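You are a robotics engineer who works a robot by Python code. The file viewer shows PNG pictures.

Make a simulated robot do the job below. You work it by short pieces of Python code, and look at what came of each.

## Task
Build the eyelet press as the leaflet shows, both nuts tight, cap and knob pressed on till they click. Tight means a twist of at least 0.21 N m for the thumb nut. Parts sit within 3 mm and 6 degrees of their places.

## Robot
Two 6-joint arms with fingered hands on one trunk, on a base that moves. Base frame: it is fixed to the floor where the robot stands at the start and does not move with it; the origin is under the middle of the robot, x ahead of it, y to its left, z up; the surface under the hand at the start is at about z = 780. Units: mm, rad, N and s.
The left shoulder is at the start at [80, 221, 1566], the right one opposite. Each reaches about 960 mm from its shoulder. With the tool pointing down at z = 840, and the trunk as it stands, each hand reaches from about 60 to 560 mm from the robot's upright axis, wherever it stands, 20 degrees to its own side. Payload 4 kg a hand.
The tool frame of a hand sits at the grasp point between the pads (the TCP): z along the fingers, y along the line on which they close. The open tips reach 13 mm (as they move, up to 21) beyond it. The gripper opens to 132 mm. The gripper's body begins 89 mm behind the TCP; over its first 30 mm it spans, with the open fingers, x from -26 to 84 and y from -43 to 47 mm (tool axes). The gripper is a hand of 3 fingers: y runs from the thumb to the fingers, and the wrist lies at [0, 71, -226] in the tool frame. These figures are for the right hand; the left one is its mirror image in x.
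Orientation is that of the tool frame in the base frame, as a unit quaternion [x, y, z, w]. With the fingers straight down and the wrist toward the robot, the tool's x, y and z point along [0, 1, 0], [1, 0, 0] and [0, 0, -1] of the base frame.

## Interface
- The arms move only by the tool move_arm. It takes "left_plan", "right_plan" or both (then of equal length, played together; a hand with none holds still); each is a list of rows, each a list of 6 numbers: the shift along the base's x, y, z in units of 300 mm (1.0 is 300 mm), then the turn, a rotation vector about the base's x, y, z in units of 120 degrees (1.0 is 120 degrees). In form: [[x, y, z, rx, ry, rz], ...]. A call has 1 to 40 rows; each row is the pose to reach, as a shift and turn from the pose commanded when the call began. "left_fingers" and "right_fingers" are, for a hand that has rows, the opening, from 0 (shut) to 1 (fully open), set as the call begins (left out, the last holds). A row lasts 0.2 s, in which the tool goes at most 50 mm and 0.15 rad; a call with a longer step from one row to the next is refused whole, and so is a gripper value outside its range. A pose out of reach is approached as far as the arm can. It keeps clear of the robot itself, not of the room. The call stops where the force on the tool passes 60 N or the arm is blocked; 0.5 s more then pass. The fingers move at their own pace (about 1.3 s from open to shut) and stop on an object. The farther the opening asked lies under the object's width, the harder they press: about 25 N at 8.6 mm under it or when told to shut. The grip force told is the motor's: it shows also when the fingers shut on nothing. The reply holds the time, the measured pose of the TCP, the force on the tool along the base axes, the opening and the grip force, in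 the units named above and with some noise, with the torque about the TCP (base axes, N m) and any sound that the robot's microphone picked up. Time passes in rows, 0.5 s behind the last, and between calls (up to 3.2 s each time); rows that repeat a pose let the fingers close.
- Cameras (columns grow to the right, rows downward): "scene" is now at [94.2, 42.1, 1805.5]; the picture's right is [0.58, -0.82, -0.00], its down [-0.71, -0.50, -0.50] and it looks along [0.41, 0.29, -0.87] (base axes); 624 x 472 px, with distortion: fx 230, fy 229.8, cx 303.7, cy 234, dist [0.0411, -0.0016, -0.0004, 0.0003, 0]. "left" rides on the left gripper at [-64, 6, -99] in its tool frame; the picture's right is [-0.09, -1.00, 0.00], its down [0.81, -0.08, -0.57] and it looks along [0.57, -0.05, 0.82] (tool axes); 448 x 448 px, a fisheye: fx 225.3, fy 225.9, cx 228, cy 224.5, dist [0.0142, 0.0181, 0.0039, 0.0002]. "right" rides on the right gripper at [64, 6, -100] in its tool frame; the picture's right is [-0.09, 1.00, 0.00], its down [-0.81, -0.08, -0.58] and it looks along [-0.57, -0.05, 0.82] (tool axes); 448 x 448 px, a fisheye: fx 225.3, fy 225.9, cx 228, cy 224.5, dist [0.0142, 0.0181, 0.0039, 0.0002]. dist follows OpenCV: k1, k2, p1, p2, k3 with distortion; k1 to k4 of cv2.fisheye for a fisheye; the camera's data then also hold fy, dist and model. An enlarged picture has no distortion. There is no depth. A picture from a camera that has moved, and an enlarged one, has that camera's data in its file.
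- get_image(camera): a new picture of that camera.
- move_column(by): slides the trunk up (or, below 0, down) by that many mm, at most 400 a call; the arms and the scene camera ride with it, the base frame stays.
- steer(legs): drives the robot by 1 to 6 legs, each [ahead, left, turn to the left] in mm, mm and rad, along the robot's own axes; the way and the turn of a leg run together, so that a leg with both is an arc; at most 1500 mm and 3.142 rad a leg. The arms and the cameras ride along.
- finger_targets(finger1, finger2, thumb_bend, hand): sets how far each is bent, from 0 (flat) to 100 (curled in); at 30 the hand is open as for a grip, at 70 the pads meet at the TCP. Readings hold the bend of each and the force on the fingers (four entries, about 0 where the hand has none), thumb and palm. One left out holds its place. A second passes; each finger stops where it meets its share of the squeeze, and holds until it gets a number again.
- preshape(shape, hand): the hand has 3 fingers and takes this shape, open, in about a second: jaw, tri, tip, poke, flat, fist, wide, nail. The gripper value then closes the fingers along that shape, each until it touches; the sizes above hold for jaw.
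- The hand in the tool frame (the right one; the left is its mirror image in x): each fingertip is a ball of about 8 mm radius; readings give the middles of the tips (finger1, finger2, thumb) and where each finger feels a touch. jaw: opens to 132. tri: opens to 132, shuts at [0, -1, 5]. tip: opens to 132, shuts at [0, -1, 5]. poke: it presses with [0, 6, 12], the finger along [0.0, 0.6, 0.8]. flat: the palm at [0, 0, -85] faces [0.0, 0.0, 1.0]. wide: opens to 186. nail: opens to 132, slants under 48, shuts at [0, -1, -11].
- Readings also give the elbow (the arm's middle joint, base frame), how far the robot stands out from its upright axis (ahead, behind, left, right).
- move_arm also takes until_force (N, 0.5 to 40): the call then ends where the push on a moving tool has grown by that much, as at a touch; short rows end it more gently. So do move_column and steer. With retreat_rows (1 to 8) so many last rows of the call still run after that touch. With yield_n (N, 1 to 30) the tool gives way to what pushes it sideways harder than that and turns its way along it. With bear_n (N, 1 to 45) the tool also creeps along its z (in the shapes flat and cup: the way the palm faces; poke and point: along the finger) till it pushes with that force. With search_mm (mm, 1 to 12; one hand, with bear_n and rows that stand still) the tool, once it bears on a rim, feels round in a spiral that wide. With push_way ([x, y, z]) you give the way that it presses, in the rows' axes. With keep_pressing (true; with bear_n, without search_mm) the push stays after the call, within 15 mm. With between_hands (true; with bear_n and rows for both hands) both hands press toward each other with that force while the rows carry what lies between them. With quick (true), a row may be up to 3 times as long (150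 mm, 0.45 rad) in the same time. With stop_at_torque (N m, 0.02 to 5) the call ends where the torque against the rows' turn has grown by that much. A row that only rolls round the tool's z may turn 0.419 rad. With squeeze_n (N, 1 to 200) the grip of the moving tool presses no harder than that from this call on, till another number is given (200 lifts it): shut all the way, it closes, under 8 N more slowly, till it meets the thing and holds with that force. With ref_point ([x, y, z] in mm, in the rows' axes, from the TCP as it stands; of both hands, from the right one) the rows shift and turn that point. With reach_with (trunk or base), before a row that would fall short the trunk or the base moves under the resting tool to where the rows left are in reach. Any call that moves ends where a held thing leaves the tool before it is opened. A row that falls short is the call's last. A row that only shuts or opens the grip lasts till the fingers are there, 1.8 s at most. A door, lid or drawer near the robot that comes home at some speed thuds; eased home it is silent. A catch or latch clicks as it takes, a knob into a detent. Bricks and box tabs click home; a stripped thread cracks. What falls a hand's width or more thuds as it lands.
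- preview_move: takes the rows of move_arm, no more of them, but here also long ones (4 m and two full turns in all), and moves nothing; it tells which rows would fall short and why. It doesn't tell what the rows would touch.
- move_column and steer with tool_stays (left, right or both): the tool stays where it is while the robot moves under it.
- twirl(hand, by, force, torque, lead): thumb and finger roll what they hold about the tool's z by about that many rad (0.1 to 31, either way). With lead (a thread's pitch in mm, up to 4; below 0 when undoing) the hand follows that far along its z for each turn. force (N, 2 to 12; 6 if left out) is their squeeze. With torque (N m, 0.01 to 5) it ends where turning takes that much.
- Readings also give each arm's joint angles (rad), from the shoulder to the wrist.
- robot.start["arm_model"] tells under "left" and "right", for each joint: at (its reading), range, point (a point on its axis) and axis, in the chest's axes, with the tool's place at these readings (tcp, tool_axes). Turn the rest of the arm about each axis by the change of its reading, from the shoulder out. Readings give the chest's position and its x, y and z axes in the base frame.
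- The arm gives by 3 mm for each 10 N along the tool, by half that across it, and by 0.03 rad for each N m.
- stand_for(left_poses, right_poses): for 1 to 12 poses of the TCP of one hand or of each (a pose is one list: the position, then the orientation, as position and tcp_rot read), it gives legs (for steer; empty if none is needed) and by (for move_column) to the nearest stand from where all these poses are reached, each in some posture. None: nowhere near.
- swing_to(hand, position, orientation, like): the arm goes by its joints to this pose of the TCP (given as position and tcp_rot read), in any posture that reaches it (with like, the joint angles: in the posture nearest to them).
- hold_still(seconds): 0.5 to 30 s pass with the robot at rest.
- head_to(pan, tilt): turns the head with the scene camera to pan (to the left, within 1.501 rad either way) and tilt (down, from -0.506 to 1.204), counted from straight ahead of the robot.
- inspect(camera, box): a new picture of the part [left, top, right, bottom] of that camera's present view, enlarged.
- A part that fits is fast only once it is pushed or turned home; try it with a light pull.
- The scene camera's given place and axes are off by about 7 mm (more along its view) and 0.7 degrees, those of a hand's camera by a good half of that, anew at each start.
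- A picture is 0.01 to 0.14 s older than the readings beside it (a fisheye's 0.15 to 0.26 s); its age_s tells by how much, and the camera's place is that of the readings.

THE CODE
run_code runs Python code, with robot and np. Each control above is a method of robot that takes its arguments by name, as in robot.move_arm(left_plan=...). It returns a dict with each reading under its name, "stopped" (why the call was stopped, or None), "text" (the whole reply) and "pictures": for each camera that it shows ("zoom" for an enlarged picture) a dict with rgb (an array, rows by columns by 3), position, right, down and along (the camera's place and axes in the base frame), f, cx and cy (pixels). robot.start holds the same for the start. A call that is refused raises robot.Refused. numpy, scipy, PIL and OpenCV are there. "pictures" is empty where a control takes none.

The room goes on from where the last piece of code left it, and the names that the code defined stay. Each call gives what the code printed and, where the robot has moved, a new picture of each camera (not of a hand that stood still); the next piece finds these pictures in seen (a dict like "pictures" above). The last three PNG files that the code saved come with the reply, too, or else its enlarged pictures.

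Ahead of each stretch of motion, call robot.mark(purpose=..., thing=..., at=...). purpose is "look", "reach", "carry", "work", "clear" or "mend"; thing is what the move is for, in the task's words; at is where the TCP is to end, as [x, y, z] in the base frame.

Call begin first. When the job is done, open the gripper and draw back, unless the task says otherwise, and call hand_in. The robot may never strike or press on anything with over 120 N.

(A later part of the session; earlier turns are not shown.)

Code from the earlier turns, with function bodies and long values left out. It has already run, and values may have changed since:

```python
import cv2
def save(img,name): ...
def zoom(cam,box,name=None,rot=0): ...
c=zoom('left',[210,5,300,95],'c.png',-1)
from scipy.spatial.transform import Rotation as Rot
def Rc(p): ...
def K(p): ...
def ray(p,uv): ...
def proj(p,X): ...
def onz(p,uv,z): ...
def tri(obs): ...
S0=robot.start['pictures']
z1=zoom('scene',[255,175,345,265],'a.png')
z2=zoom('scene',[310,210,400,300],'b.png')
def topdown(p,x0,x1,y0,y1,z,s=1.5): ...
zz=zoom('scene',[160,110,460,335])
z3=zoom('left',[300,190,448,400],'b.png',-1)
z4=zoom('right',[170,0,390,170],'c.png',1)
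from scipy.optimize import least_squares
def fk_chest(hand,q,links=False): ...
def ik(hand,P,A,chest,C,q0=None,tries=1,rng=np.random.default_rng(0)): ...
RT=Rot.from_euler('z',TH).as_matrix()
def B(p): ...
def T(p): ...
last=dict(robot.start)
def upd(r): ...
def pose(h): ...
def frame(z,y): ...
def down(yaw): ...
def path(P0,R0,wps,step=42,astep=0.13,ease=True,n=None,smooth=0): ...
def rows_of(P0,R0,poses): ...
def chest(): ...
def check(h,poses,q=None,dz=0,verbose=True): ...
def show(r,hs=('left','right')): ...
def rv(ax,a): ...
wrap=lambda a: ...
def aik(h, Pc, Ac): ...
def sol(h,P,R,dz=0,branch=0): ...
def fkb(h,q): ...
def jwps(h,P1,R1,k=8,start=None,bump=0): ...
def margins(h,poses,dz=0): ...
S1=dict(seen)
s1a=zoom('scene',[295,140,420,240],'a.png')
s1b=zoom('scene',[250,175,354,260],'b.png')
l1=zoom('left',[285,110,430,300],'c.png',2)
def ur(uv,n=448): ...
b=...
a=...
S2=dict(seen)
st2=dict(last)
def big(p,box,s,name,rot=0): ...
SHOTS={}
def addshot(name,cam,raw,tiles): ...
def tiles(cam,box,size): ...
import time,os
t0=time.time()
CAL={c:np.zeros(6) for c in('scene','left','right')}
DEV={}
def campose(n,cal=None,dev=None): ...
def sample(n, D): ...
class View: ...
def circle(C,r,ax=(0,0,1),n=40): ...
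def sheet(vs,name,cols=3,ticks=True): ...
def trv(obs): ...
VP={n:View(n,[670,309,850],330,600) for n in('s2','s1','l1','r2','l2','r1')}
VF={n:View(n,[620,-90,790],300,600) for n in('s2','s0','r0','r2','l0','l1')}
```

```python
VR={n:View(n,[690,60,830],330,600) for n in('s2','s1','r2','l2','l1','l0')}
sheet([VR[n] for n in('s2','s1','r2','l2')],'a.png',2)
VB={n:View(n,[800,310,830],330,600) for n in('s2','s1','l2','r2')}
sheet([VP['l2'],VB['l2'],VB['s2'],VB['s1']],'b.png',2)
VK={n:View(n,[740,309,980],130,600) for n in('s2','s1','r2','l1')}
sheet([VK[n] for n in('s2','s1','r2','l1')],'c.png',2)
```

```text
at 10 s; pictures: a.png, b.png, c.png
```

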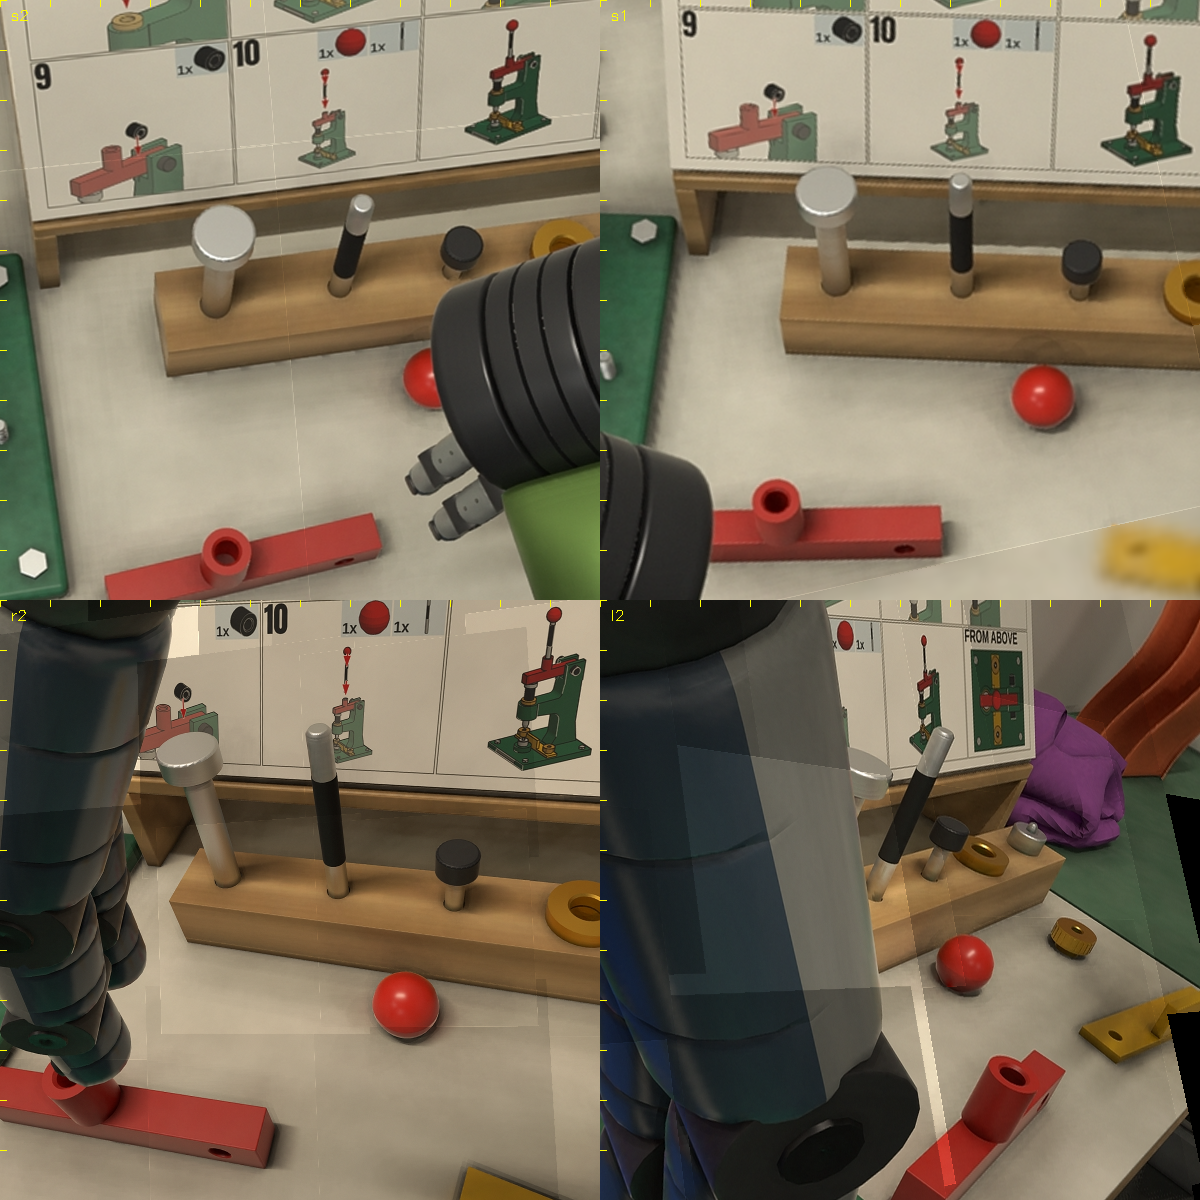

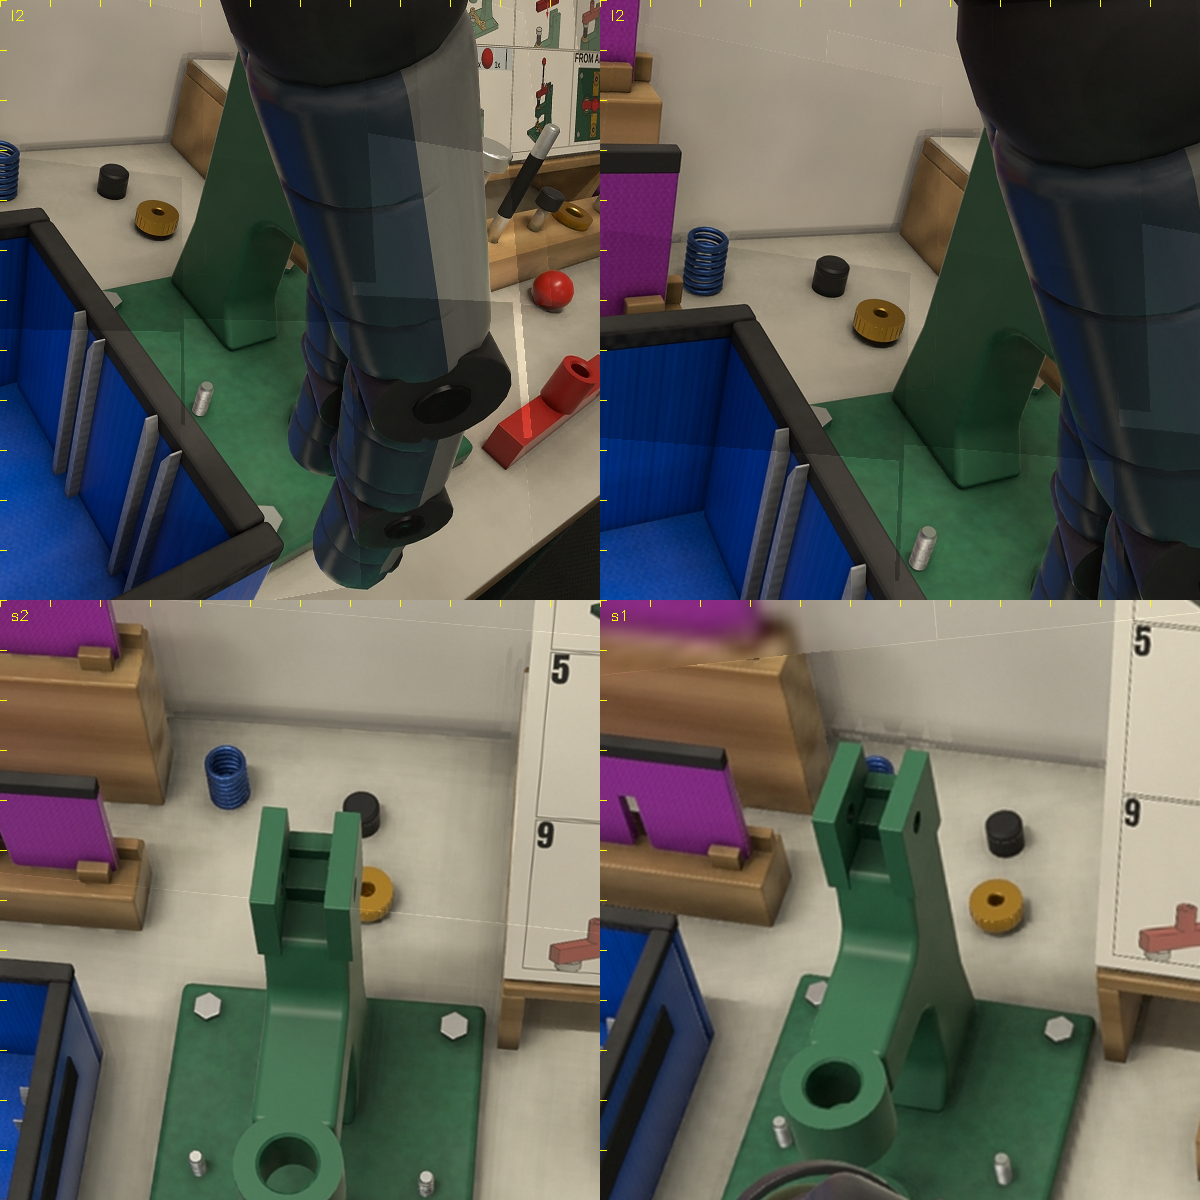

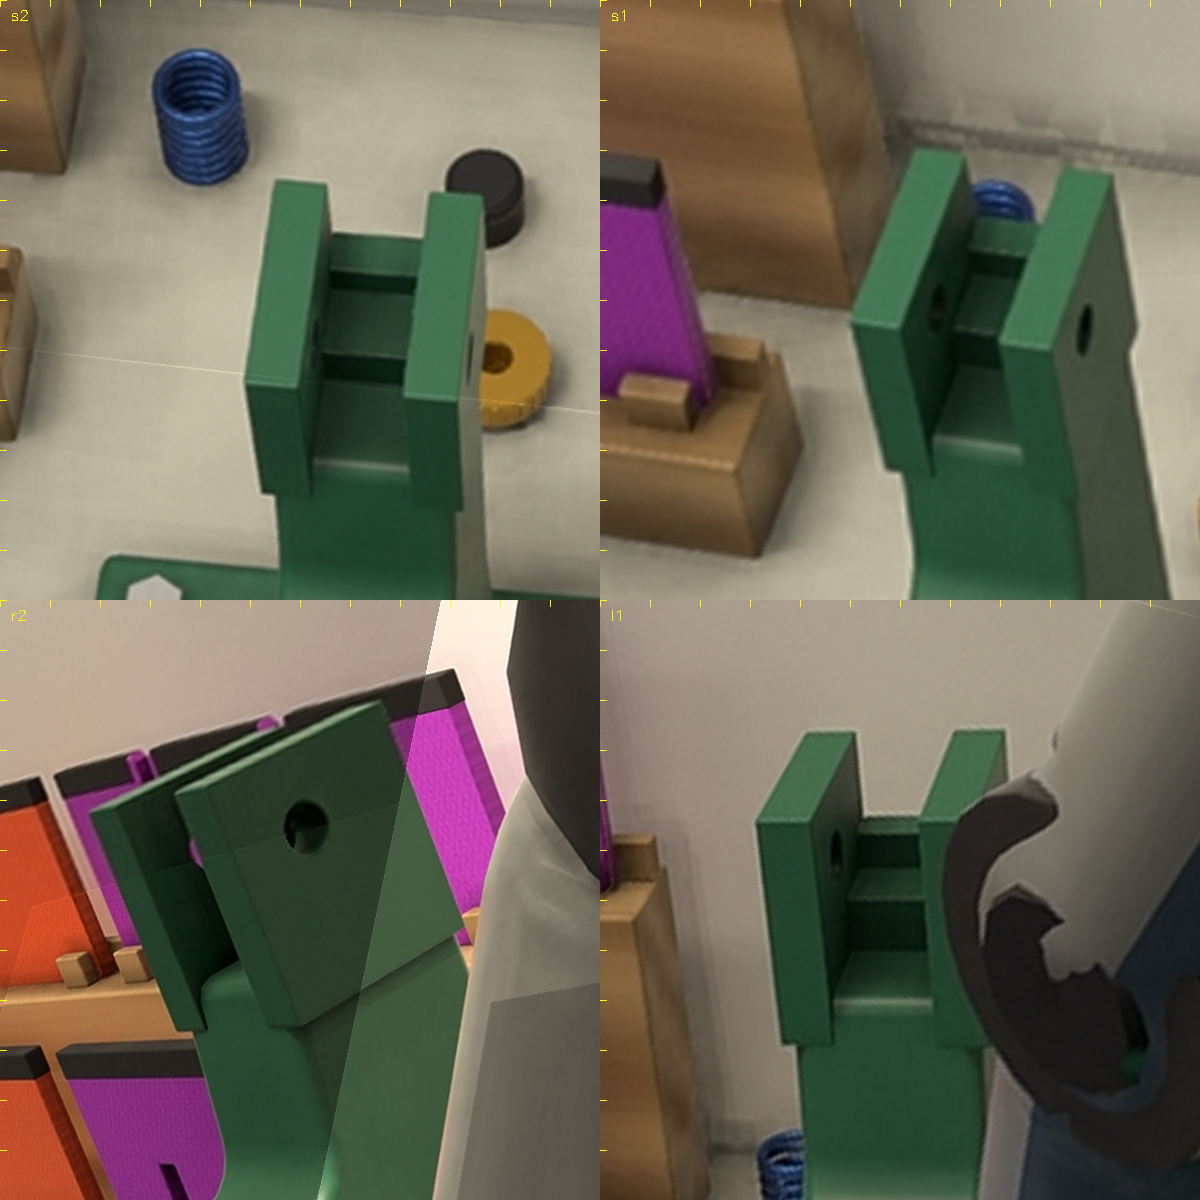

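```python
OBS=[]
def ob(v,w=1.0,**k):
    for nm,uv in k.items(): OBS.append((v.n,nm,v.cray(uv),w*1.0/v.f))   # sigma in rad
ob(VP['s2'],bBL=(237,205),bBR=(466,226),bFL=(195,473),bFR=(438,499),studL=(225,343),studR=(437,364),boss=(310,351))
ob(VP['s1'],bBR=(509,258),studL=(248,340),studR=(453,378),boss=(298,307),cap=(462,68),nut2=(453,137))
ob(VP['l1'],bFL=(157,469),bFR=(413,494),studL=(201,352),studR=(409,367),boss=(268,253),seat=(291,422))
ob(VP['r2'],bFL=(171,426),bFR=(311,522),boss=(175,230),seat=(271,418),studL=(260,341))
ob(VP['l2'],studL=(206,386),nut2=(158,212),cap=(114,171))
ob(VF['s0'],knob=(156,249),nut1=(428,262),fL=(277,411),bush=(316,116),die=(456,100),pin=(185,90))
ob(VF['r0'],1.5,knob=(126,228),nut1=(389,271),fL=(222,409),fR=(459,460),bush=(289,106),die=(443,103))
ob(VF['r2'],knob=(113,254),nut1=(380,246),fL=(254,411),fR=(498,403),bush=(262,112),pin=(122,75))
ob(VF['l0'],2.5,nut1=(385,249),fL=(244,400),die=(430,96),pin=(93,135),knob=(107,250))
ob(VR['s2'],ram=(223,233),rod=(362,203),pin=(462,243),sock=(226,551),levBT=(372,514),lball=(351,42),lknob=(512,25))
ob(VR['s1'],ram=(227,188),rod=(360,182),pin=(482,257),knob=(443,396),sock=(176,500),lball=(386,33),lknob=(550,41),levBT=(340,507))
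ob(VR['r2'],ram=(187,149),rod=(318,131),levBT=(266,508),lball=(374,17),lknob=(554,14))
ob(VR['l2'],rod=(343,133),pin=(350,226),knob=(365,363),sock=(414,474),nut1=(477,329),fL=(515,435),bush=(384,252),die=(432,224),lball=(245,35),lknob=(324,40),levBT=(437,451))
ob(VK['s2'],2.5,kLf=(246,384),kRf=(457,399),kRb=(482,195),kLb=(275,181),kRfb=(463,511),spring=(197,90),cap=(484,183),nut2=(495,357))
ob(VK['s1'],2.5,kLf=(251,323),kRf=(451,349),kRb=(513,175),kLb=(314,151),hR=(484,331),hLi=(337,306))
ob(VK['r2'],2.5,kLf=(90,210),kRf=(198,193),kRb=(381,102),hR=(307,227),kRfb=(302,426))
ob(VK['l1'],2.5,kLf=(157,224),kLb=(207,133),kRb=(405,131),hLi=(236,255))
ob(VB['l2'],spring=(107,235))
PT={}; TOOLOBS=[]
from scipy.sparse import lil_matrix
def ba(verbose=True,sd_t=0.6,sd_r=1.2,extra=None):
    names=sorted({o[1] for o in OBS if sum(x[1]==o[1] for x in OBS)>1}); shots=sorted({o[0] for o in OBS}); cams=['scene','left','right']
    O=[o for o in OBS if o[1] in names]
    for nm in names:
        if nm not in PT:
            A=np.zeros((3,3));b=np.zeros(3)
            for o in O:
                if o[1]==nm: c,R=campose(o[0]); d=o[2]@R; M=np.eye(3)-np.outer(d,d); A+=M;b+=M@c
            PT[nm]=np.linalg.solve(A,b)
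    x0=np.r_[np.concatenate([CAL[c] for c in cams]),np.concatenate([DEV.get(s,np.zeros(6)) for s in shots]),np.concatenate([PT[n] for n in names])]
    si=np.array([shots.index(o[0]) for o in O]); pi=np.array([names.index(o[1]) for o in O]); D=np.array([o[2] for o in O]); sg=np.array([o[3] for o in O])
    E1=np.cross(D,[0,1,0]); E1/=np.linalg.norm(E1,axis=1)[:,None]; E2=np.cross(D,E1)
    pc=np.r_[[4,4,7,8,8,8],[2.5,2.5,4,5,5,5],[2.5,2.5,4,5,5,5]]
    ps=np.concatenate([np.array([sd_t]*3+[sd_r]*3)*(2 if s in('s0','l0','r0','s1','l1','r1') else 1) for s in shots])
    def un(x): return {c:x[6*i:6*i+6] for i,c in enumerate(cams)},{s:x[18+6*i:24+6*i] for i,s in enumerate(shots)},x[18+6*len(shots):].reshape(-1,3)
    def res(x):
        cal,dev,X=un(x); cp=[campose(s,cal,dev) for s in shots]; o=np.array([c[0] for c in cp])[si]; R=np.array([c[1] for c in cp])[si]
        c=np.einsum('nij,nj->ni',R,X[pi]-o); c/=np.linalg.norm(c,axis=1)[:,None]
        out=[(c*E1).sum(1)/sg,(c*E2).sum(1)/sg,x[:18]/pc,x[18:18+6*len(shots)]/ps]
        if extra: out.append(extra(cal,dict(zip(names,X))))
        return np.concatenate(out)
    s=least_squares(res,x0,loss='soft_l1',f_scale=2.0); cal,dev,X=un(s.x); CAL.update(cal); DEV.update(dev); PT.update(dict(zip(names,X)))
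    cov=np.sqrt(np.diag(np.linalg.inv(s.jac.T@s.jac))); n=len(O); e=np.hypot(s.fun[:n],s.fun[n:2*n])
    print('rms',np.sqrt((e**2).mean()).round(2),'worst',[(O[i][0],O[i][1],e[i].round(1)) for i in np.argsort(-e)[:5]])
    for i,c in enumerate(cams): print(c,CAL[c],'+-',cov[6*i:6*i+6])
    if verbose:
        for sname in shots: print(sname,DEV[sname])
        for i,nm in enumerate(names): print(nm,PT[nm],'+-',cov[18+6*len(shots)+3*i:][:3])
ba()
```

```text
rms 0.74 worst [('r2', 'kRf', np.float64(2.8)), ('l2', 'die', np.float64(1.9)), ('s1', 'ram', np.float64(1.8)), ('r2', 'kLf', np.float64(1.8)), ('r2', 'studL', np.float64(1.7))]
scene [ 2.79  1.71  4.38 -7.96 19.44 10.03] +- [2.63 2.42 2.59 2.63 2.77 2.39]
left [-2.49  0.99  0.12 -0.09  0.08 -2.69] +- [1.34 1.52 2.01 2.84 2.1  2.06]
right [ 4.13  0.06 -0.15 -3.42  0.72 -2.12] +- [1.04 1.51 2.05 3.1  2.82 2.32]
l0 [-0.02 -0.01 -0.5  -0.43 -0.42 -0.32]
l1 [-0.9   0.64 -0.32  2.36  1.15  2.13]
l2 [ 0.09 -0.1   0.21 -0.43 -0.17 -0.57]
r0 [-0.09  0.03 -0.58 -0.53  0.04  0.07]
r2 [ 0.21 -0.    0.14 -0.06  0.03 -0.14]
s0 [0.04 0.13 0.26 0.58 0.27 0.62]
s1 [ 0.06  0.36 -0.45  0.29  0.32 -0.2 ]
s2 [ 0.04 -0.08  0.08 -0.38  0.13  0.09]
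bBR [751.99 235.55 800.7 ] +- [2.13 1.03 4.22]
bFL [586.36 372.49 799.38] +- [1.22 1.18 2.73]
bFR [586.86 235.98 797.34] +- [1.02 0.96 2.64]
boss [619.68 304.14 926.69] +- [1.13 0.98 2.47]
bush [709.59 -82.43 824.92] +- [1.09 0.87 2.76]
cap [889.35 299.99 795.47] +- [1.7  1.07 3.02]
die [ 709.91 -152.08  834.39] +- [1.11 0.99 2.86]
fL [568.42 -53.87 782.07] +- [0.87 0.82 2.67]
fR [ 550.16 -172.15  781.84] +- [1.04 1.49 3.78]
hLi [726.02 314.73 998.08] +- [1.82 1.15 2.7 ]
hR [725.13 281.8  998.05] +- [1.37 1.13 2.53]
kLb [ 753.93  325.46 1014.79] +- [1.58 1.11 2.67]
kLf [ 706.08  325.17 1014.15] +- [1.32 1.06 2.49]
kRb [ 754.87  281.83 1014.09] +- [1.34 1.02 2.52]
kRf [ 705.74  282.14 1014.3 ] +- [1.29 1.05 2.52]
kRfb [706.5  282.06 963.37] +- [1.26 1.06 2.53]
knob [657.48   1.   791.06] +- [0.92 0.78 2.67]
lball [795.28  38.34 935.92] +- [1.14 0.87 2.59]
levBT [582.69  53.54 800.56] +- [0.88 0.81 2.58]
lknob [794.32 -48.35 935.03] +- [1.18 0.93 2.64]
nut1 [ 640.65 -134.36  793.27] +- [0.99 0.92 2.8 ]
nut2 [836.25 291.71 793.8 ] +- [1.54 1.02 2.95]
pin [711.06 -17.06 852.71] +- [0.99 0.79 2.65]
ram [710.93 118.28 908.06] +- [1.17 0.84 2.59]
rod [710.58  47.92 920.06] +- [1.   0.8  2.51]
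seat [619.31 304.53 806.7 ] +- [1.24 1.19 2.73]
sock [567.67 137.77 830.77] +- [0.9  0.86 2.5 ]
spring [902.27 381.16 813.78] +- [2.04 1.21 3.04]
studL [660.06 364.57 813.02] +- [1.16 1.   2.6 ]
studR [660.25 243.81 812.61] +- [1.43 0.93 3.12]
at 10 s; pictures: none, as the robot has not moved
```

```python
def tp(h,src=None):
    src=src or last; return T(src[h+'_position']), RT.T@Rot.from_quat(src[h+'_tcp_rot']).as_matrix()
vs=[]
for n,h in(('r2','right'),('l2','left')):
    P,R=tp(h,st2)
    for k in (0,1,2):
        X=P+R@np.array(st2[h+'_fingertips'][k]); v=View(n,X,50,400,gain=1.6); o,_=campose(n); v.circ(X,8,X-o).cross(X); vs.append(v)
sheet(vs,'a.png')
vs=[]
for n in('r2','l1','s2'):
    v=View(n,[640,304,860],190,600,gain=1.4)
    v.circ([619.5,304.3,926.7],24).circ([619.5,304.3,926.7],13).circ([619.5,304.3,886],24).circ([619.5,304.3,806.7],21).circ([619.5,304.3,806.7],6).circ([619.5,304.3,794.5],21)
    v.circ([660,364.4,813],3).circ([660,364.4,794.5],3).circ([660,244.2,813],3).circ([660,244.2,794.5],3); vs.append(v)
vs.append(View('l2',[700,304,860],190,600,gain=1.4))
sheet(vs,'b.png',2); VV=vs
```

```text
at 10 s; pictures: a.png, b.png
```

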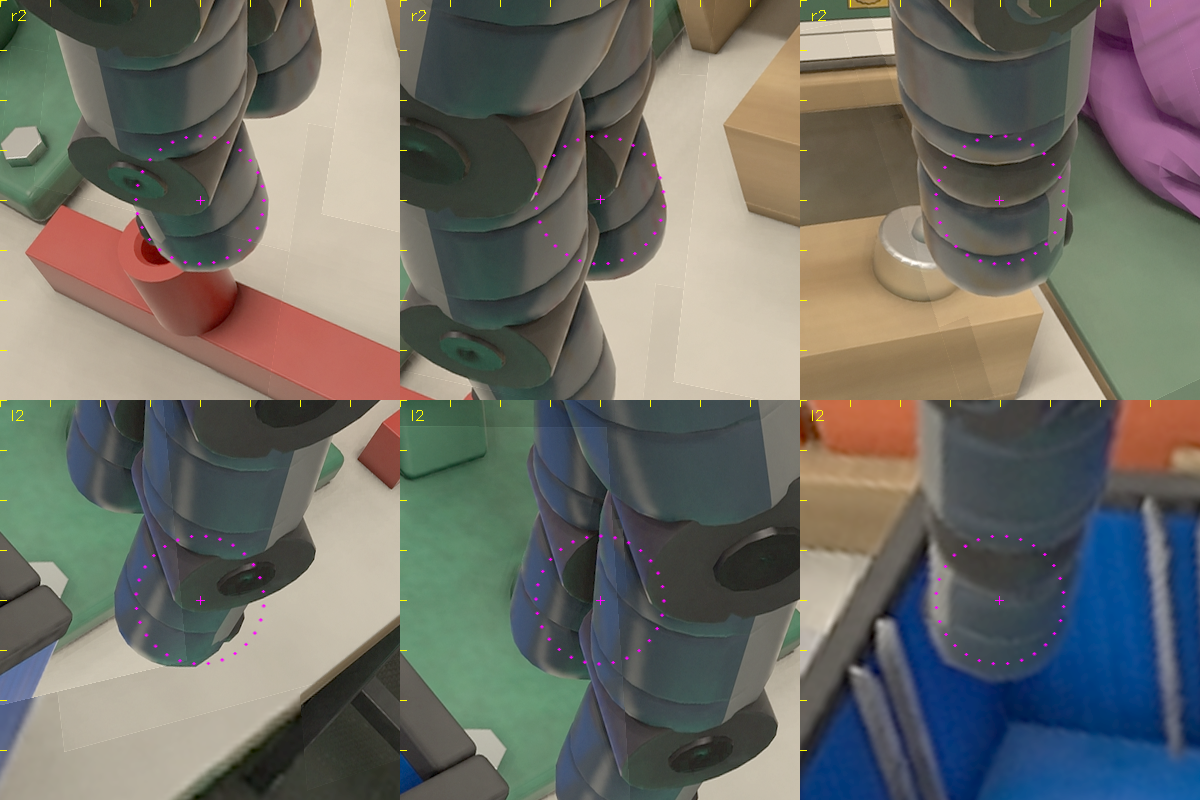

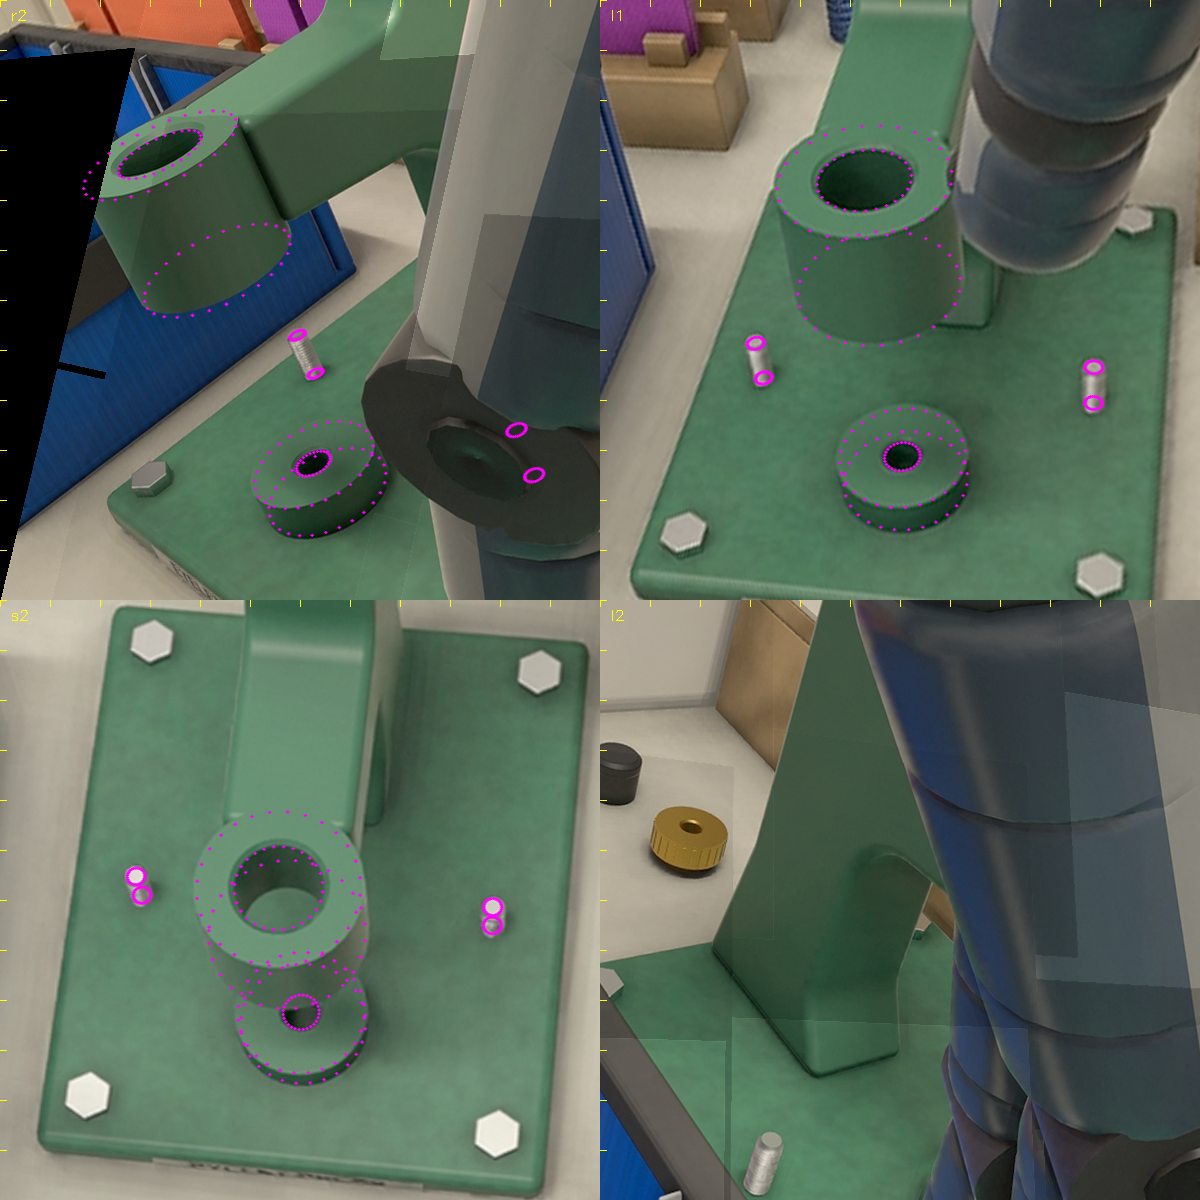

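```python
vf=[View(n,[559,-113,790],150,600,gain=1.3) for n in('r2','s0','r0')]+[View('l2',[559,-113,790],150,600,gain=1.3)]
sheet(vf,'a.png',2)
vd=[View(n,[710,-152,825],70,400,gain=1.3) for n in('r2','l2','r0')]+[View(n,[640.6,-134.4,788],60,400,gain=1.3) for n in('r2','l2')]+[View('l2',[836,292,788],60,400,gain=1.3)]
sheet(vd,'b.png',3)
```

```text
at 10 s; pictures: a.png, b.png
```

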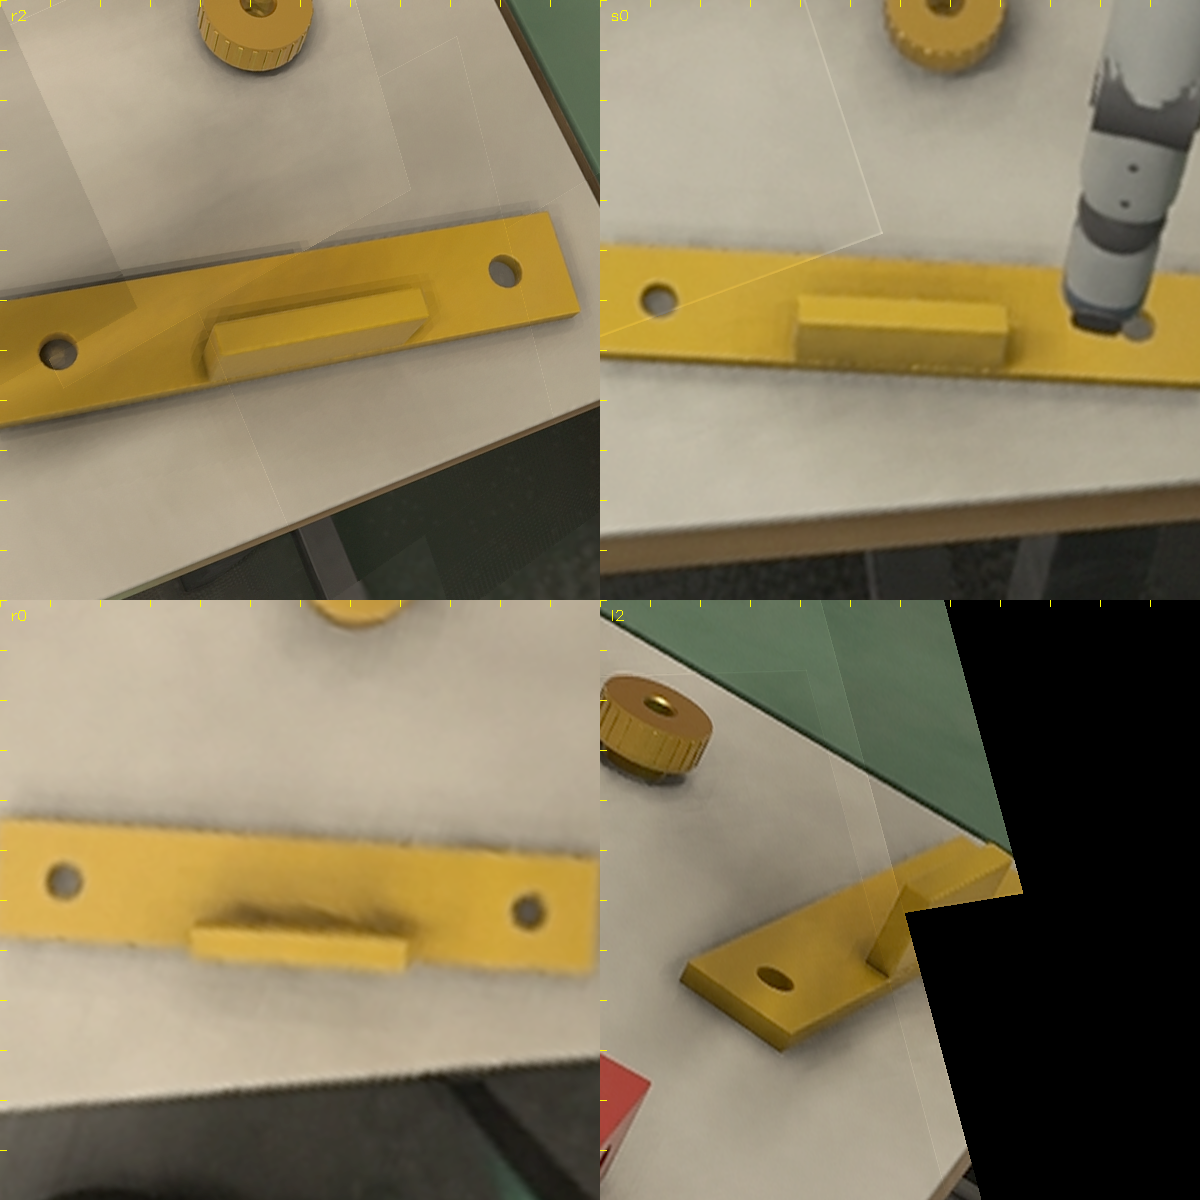

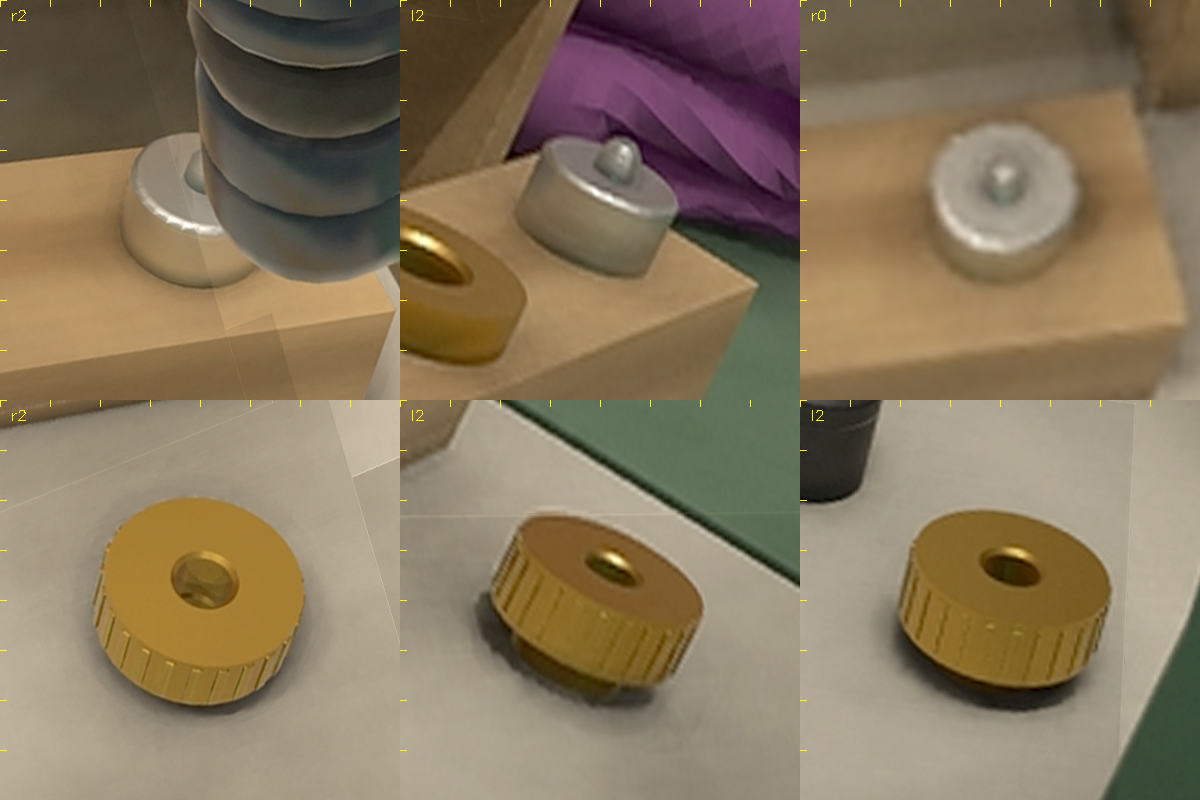

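```python
A=dict(bl=[(214,323),(199,294),(194,325),(306,284)],br=[(420,289),(407,306),(409,341),None],fr=[(428,314),(406,333),(406,370),(413,259)],fl=[(222,352),(198,321),(192,354),None])
for k,l in A.items(): print(k,*trv([(v,uv) for v,uv in zip(vf,l) if uv]))
print('plate',vf[0].on((549,212),782),vf[0].on((579,313),782),vf[3].on((93,362),782),vf[3].on((194,434),782))
c=vf[3].on((194,434),782); o,d=vf[3].ray((182,452)); t=(c[:2]-o[:2])@d[:2]/(d[:2]@d[:2]); print('plate bottom',o+t*d)
def vert(v,uv,uvpos):
    o,d=v.ray(uv); t=(np.array(uvpos[:2])-o[:2])@d[:2]/(d[:2]@d[:2]); return o+t*d
for v in vd[:3]: v.ov=v.im.copy(); v.circ([709.9,-152.1,828],13).circ([709.9,-152.1,815],13)
for v in vd[3:5]: v.ov=v.im.copy(); v.circ([640.65,-134.4,793.3],15).circ([640.65,-134.4,782],15).circ([640.65,-134.4,777],9)
v=vd[5]; v.ov=v.im.copy(); v.circ([836.3,291.7,793.5],15).circ([836.3,291.7,782],15).circ([836.3,291.7,777],9)
sheet(vd,'a.png',3)
v=View('l2',[700,304,860],190,600,gain=1.4)
for uv in[(218,476),(297,452),(114,347),(240,278),(210,400),(262,258)]: print(uv,v.on(uv,794.5),v.on(uv,324,1))
```

```text
bl [556.02 -86.87 805.52] [0.22, 0.23, 0.19, 0.06]
br [ 547.83 -137.46  805.25] [0.17, 0.05, 0.21]
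fr [ 540.98 -136.29  805.56] [0.4, 0.43, 0.09, 0.11]
fl [549.13 -85.93 804.83] [0.3, 0.3, 0.01]
plate [ 561.84 -192.4   782.  ] [ 532.46 -186.92  782.  ] [585.03 -39.49 782.  ] [555.92 -34.52 782.  ]
plate bottom [556.46 -34.45 776.56]
(218, 476) [692.35 320.71 794.5 ] [689.2  324.   798.54]
(297, 452) [692.97 286.25 794.5 ] [661.45 324.   834.75]
(114, 347) [762.49 321.62 794.5 ] [759.46 324.   797.43]
(240, 278) [788.39 246.9  794.5 ] [708.04 324.   866.  ]
(210, 400) [726.3  302.09 794.5 ] [703.87 324.   819.36]
(262, 258) [798.73 228.22 794.5 ] [701.64 324.   878.15]
at 10 s; pictures: a.png
```

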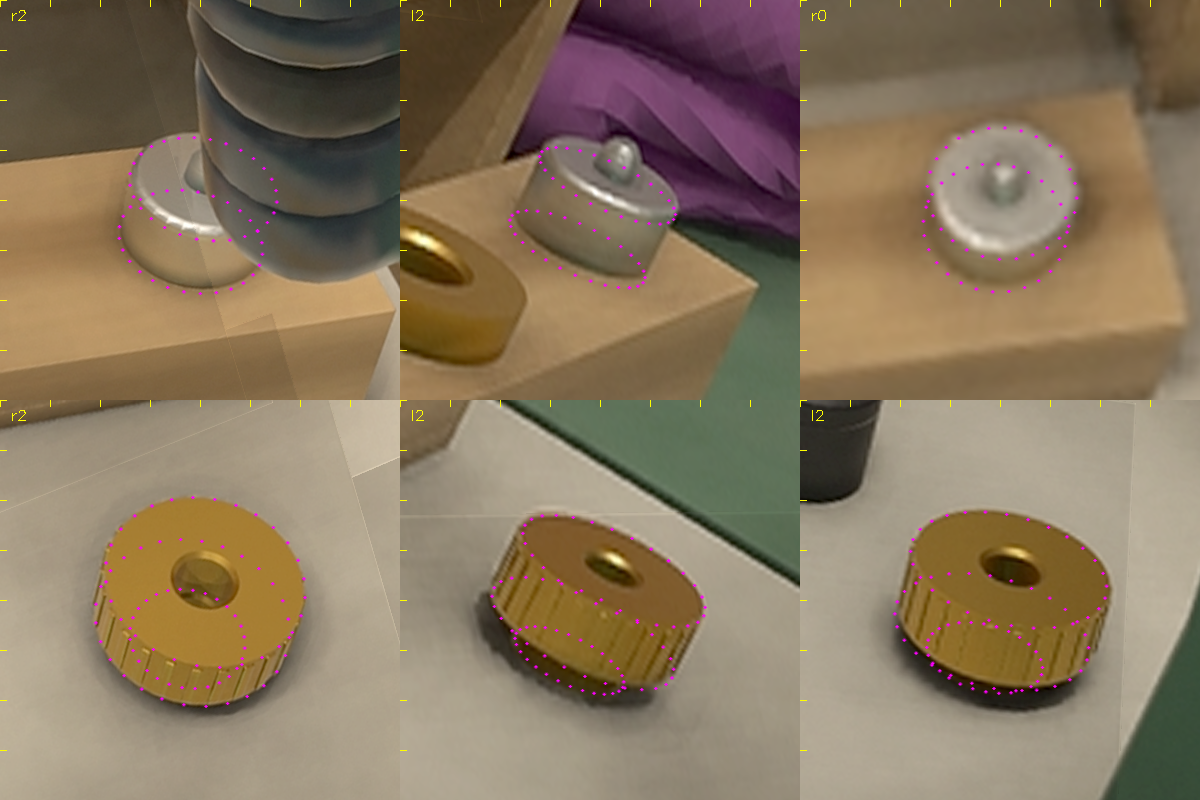

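```python
ZT=777.0
def TB(w): return (B(w[0]),RT@w[1])
def solT(h,P,R,dz=0,branch=0): return sol(h,B(P),RT@R,dz,branch)
fv=np.array([0.1526,0.9883,0]); fu=np.array([0.9883,-0.1526,0]); FC=np.array([559.3,-113.0,ZT]); Z3=np.array([0,0,1.])
def fence_grip(C,eu,ev,t=45,h=17.5,off=-13):
    t=np.radians(t); R=frame(ev*np.sin(t)-Z3*np.cos(t),-eu)
    return C-10.9*eu+off*ev+h*Z3-R@np.array([0,-.5,5.2]),R
Pg,Rg=fence_grip(FC,fu,fv); print(Pg,solT('right',Pg,Rg),solT('right',Pg,Rg,0,1))
U3=np.array([1.,0,0]);V3=np.array([0,1.,0])
Pp,Rp=fence_grip(np.array([660.1,304.2,794.5]),U3,V3); print(Pp,solT('right',Pp,Rp),solT('right',Pp,Rp,0,1))
for v in range(-120,300,50): print(v,solT('right',[570,v,880],Rp))
for dz in(-100,-200): print(dz,solT('right',Pp,Rp,dz))
print('nuts')
for h,v in(('right',244.2),('right',364.4),('left',364.4)):
    for yaw in(135,160,180,200,225,-40,0,40): print(h,v,yaw,*solT(h,[660,v,812],down(yaw)))
```

```text
[ 545.49 -127.74  798.18] (np.float64(0.5149964593581648), array([ 1.12, -0.11,  0.  ,  1.39,  1.  , -1.49,  2.28])) (np.float64(0.5149964593581648), array([ 1.12, -0.11,  0.  ,  1.39, -2.14,  1.49, -0.86]))
[648.7  287.52 815.68] (np.float64(0.1469970840079471), array([-0.41, -0.19,  0.  ,  1.53,  0.6 , -0.43, -2.85])) (np.float64(0.32086825546651054), array([-0.41, -0.19,  0.  ,  1.53, -2.54,  0.43,  0.29]))
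-120 (np.float64(0.35142607553194205), array([ 1.  , -0.09,  0.  ,  1.63,  0.99, -1.66,  2.47]))
-70 (np.float64(0.4294196820054157), array([ 0.91, -0.2 ,  0.  ,  1.73,  1.  , -1.58,  2.52]))
-20 (np.float64(0.43426234160867994), array([ 0.79, -0.3 ,  0.  ,  1.81,  1.  , -1.47,  2.57]))
30 (np.float64(0.3707801388422469), array([ 0.64, -0.38,  0.  ,  1.87,  1.  , -1.33,  2.63]))
80 (np.float64(0.2800607063714149), array([ 0.45, -0.45,  0.  ,  1.92,  0.99, -1.16,  2.72]))
130 (np.float64(0.142176634674132), array([ 0.21, -0.49,  0.  ,  1.94,  0.95, -0.95,  2.86]))
180 (np.float64(-0.07210400141582474), array([-0.05, -0.5 ,  0.  ,  1.95,  0.84, -0.75,  3.07]))
230 (np.float64(0.11272097815301585), array([-0.31, -0.48,  0.  ,  1.93,  0.61, -0.58, -2.89]))
280 (np.float64(0.5117657831500555), array([-0.53, -0.43,  0.  ,  1.9 ,  0.29, -0.5 , -2.49]))
-100 (np.float64(0.4058087264433574), array([-0.41, -0.24,  0.  ,  1.87,  0.38, -0.69, -2.6 ]))
-200 (np.float64(0.4262777036331147), array([-0.41, -0.22,  0.  ,  2.14,  0.29, -0.97, -2.46]))
nuts
right 244.2 135 0.49880311233853303 [-0.76  0.09  0.    1.41 -0.7  -1.51 -1.55]
right 244.2 160 0.7754198838098563 [-0.74  0.01  0.    1.51 -0.65 -1.23 -1.92]
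right 244.2 180 0.7184421673473165 [-0.7  -0.04  0.    1.57 -0.51 -1.02 -2.28]
right 244.2 200 0.24700370956036366 [-0.64 -0.07  0.    1.6  -0.25 -0.87 -2.75]
right 244.2 225 0.16899678238734106 [-0.55 -0.08  0.    1.6   0.2  -0.85  2.83]
right 244.2 -40 0.23206652302088715 [-0.44  0.18  0.    1.3   0.64 -1.78  1.18]
right 244.2 0 -0.040699054267662405 [-0.51  0.29  0.    1.15  0.36 -2.05  0.58]
right 244.2 40 -0.11660912936069057 [-0.6   0.33  0.    1.1  -0.07 -2.12 -0.11]
right 364.4 135 0.4661127105262526 [-0.93  0.37  0.    1.04 -0.69 -1.54 -1.35]
right 364.4 160 0.7121718568256936 [-0.93  0.27  0.    1.18 -0.69 -1.29 -1.72]
right 364.4 180 0.9200976065396951 [-0.9   0.2   0.    1.27 -0.61 -1.09 -2.05]
right 364.4 200 0.5349230593714784 [-0.86  0.15  0.    1.33 -0.41 -0.91 -2.47]
right 364.4 225 -0.12495904166646676 [-0.79  0.13  0.    1.36 -0.01 -0.8  -3.13]
right 364.4 -40 0.43099641402180566 [-0.65  0.39  0.    1.01  0.68 -1.58  1.29]
right 364.4 0 0.17245323268209578 [-0.7   0.55  0.    0.73  0.44 -1.83  0.7 ]
right 364.4 40 0.10480739932941296 [-0.78  0.66  0.    0.54  0.06 -1.9   0.08]
left 364.4 135 0.6812333507955333 [-0.13 -0.2   0.    1.73  0.49 -1.    2.32]
left 364.4 160 0.03963526861724276 [-0.22 -0.24  0.    1.75  0.11 -0.83  2.96]
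left 364.4 180 0.2608957920163273 [-0.3  -0.23  0.    1.75 -0.25 -0.86 -2.74]
left 364.4 200 0.7406230225960764 [-0.38 -0.2   0.    1.72 -0.52 -1.03 -2.26]
left 364.4 225 0.6955829097211268 [-0.43 -0.13  0.    1.66 -0.67 -1.31 -1.82]
left 364.4 -40 -0.13587384075439157 [-0.32  0.13  0.    1.37 -0.29 -2.14 -0.46]
left 364.4 0 -0.1725429293582268 [-0.21  0.14  0.    1.35  0.16 -2.18  0.25]
left 364.4 40 0.02164881211661074 [-0.11  0.07  0.    1.43  0.53 -1.99  0.9 ]
at 10 s; pictures: none, as the robot has not moved
```

```python
def fkT(h,q): P,R=fkb(h,q); return T(P),RT.T@R
def jprint(h,q0,q1,k=10):
    for t in np.linspace(0,1,k+1):
        q=np.array(q0)+(np.array(q1)-q0)*t; P,R=fkT(h,q)
        print('%.1f'%t,P,'z',R[:,2],'y',R[:,1],'cam',P+R@[64 if h=='right' else -64,6,-100],'wr',P+R@[0,71,-226])
Ppre=Pg-Rg[:,2]*70+[0,0,40]
m,q1=solT('right',Ppre,Rg,0,1); print(Ppre,m,q1)
jprint('right',last['right_joint angles'],q1)
print('die options')
def die_grip(C,az,t,roll=16.6):
    # hand comes from azimuth az (0 = from the front, 90 = from the right), camera below; pinch between thumb and finger1 is level
    a=np.radians(az); t=np.radians(t); f=np.array([np.cos(a),np.sin(a),0]); p=np.array([-np.sin(a),np.cos(a),0])
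    R=frame(f*np.sin(t)-Z3*np.cos(t),p)@rv([0,0,1],np.radians(roll))
    return np.array(C)-R@np.array([6,0,7.]),R
for az in(0,30,45,60,90):
    for C in([710,-152,824],[619.5,304.3,815]):
        P,R=die_grip(C,az,55); print(az,C[1],*solT('right',P,R),*solT('right',P,R,0,1))
print((R@np.array([12,40.2,0])))
```

```text
[ 537.94 -176.66  887.67] 0.3019679961499313 [ 1.2  -0.06  0.    1.61 -2.15  1.71 -0.67]
0.0 [561.19 -20.37 962.36] z [ 0.1  -0.   -0.99] y [-0.29  0.96 -0.03] cam [ 488.01  -32.85 1055.21] wr [ 517.24   47.91 1184.9 ]
0.1 [641.22 -79.07 980.74] z [ 0.39 -0.14 -0.91] y [-0.22  0.94 -0.24] cam [ 543.41  -78.04 1048.3 ] wr [ 536.68   20.23 1168.7 ]
0.2 [ 701.34 -131.98 1013.6 ] z [ 0.61 -0.25 -0.75] y [-0.17  0.88 -0.43] cam [ 589.89 -126.51 1054.63] wr [ 551.87  -12.1  1152.92]
0.3 [ 743.64 -169.94 1046.45] z [ 0.75 -0.29 -0.59] y [-0.16  0.79 -0.59] cam [ 626.52 -170.87 1066.77] wr [ 561.91  -48.38 1137.61]
0.4 [ 771.33 -191.12 1065.76] z [ 0.84 -0.25 -0.48] y [-0.2   0.67 -0.71] cam [ 653.96 -207.09 1075.87] wr [ 565.99  -87.7  1122.82]
0.5 [ 784.98 -199.42 1062.8 ] z [ 0.88 -0.14 -0.45] y [-0.3   0.55 -0.77] cam [ 672.09 -234.91 1074.07] wr [ 563.47 -129.04 1108.58]
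0.6 [ 781.5  -200.71 1036.08] z [ 0.86  0.01 -0.5 ] y [-0.45  0.44 -0.77] cam [ 678.5  -256.29 1056.92] wr [ 553.94 -171.22 1094.93]
0.7 [ 755.87 -199.16  991.9 ] z [ 0.77  0.17 -0.61] y [-0.63  0.35 -0.69] cam [ 668.84 -273.12 1024.88] wr [ 537.16 -213.01 1081.86]
0.8 [ 704.79 -195.51  942.63] z [ 0.6   0.34 -0.73] y [-0.8   0.28 -0.52] cam [ 638.77 -285.49  983.56] wr [ 513.13 -253.12 1069.38]
0.9 [ 629.99 -188.04  903.26] z [ 0.36  0.52 -0.77] y [-0.93  0.22 -0.29] cam [ 586.7  -291.62  942.37] wr [ 482.06 -290.29 1057.46]
1.0 [ 539.3  -175.49  887.15] z [ 0.11  0.7  -0.7 ] y [-0.99  0.15 -0.  ] cam [ 515.59 -289.29  912.06] wr [ 444.35 -323.26 1046.1 ]
die options
0 -152 0.8327806123699207 [ 0.41 -0.32  0.    1.64 -0.74 -0.57 -0.87] 0.45692944972727956 [ 0.41 -0.32  0.    1.64  2.41  0.57  2.27]
0 304.3 0.2015430932723461 [-1.22  0.07  0.    1.24 -0.81 -1.81  0.29] 0.1514405607244922 [-1.22  0.07  0.    1.24  2.33  1.81 -2.85]
30 -152 0.3868955126935778 [ 0.74 -0.21  0.    1.55  0.64 -0.54 -2.62] 0.3623118408767372 [ 0.74 -0.21  0.    1.55 -2.5   0.54  0.53]
30 304.3 0.654489803258562 [-1.13 -0.19  0.    1.5  -0.97 -1.35 -0.09] -0.05340002169003499 [-1.13 -0.19  0.    1.5   2.17  1.35  3.06]
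45 -152 -0.000551392733736833 [ 0.81 -0.09  0.    1.44  0.88 -0.77 -3.  ] 0.5986238137479849 [ 0.81 -0.09  0.    1.44 -2.26  0.77  0.14]
45 304.3 0.8633624060797032 [-1.   -0.27  0.    1.58 -0.99 -1.03 -0.3 ] 0.1609687272376199 [-1.   -0.27  0.    1.58  2.15  1.03  2.84]
60 -152 -0.04639178823682011 [ 0.84  0.04  0.    1.3   0.96 -0.99  3.05] 0.6835551167883835 [ 0.84  0.04  0.    1.3  -2.18  0.99 -0.09]
60 304.3 0.8344096471901107 [-0.82 -0.32  0.    1.61 -0.89 -0.68 -0.63] 0.4882564313793769 [-0.82 -0.32  0.    1.61  2.25  0.68  2.51]
90 -152 0.32834869027343805 [ 0.8   0.34  0.    0.89  0.98 -1.32  2.67] 0.6892072831027385 [ 0.8   0.34  0.    0.89 -2.16  1.32 -0.47]
90 304.3 0.6016690740230528 [-0.45 -0.24  0.    1.55  0.48 -0.43 -2.4 ] 0.2055737765733272 [-0.45 -0.24  0.    1.55 -2.66  0.43  0.74]
[-41.95  -0.01  -0.01]
at 10 s; pictures: none, as the robot has not moved
```

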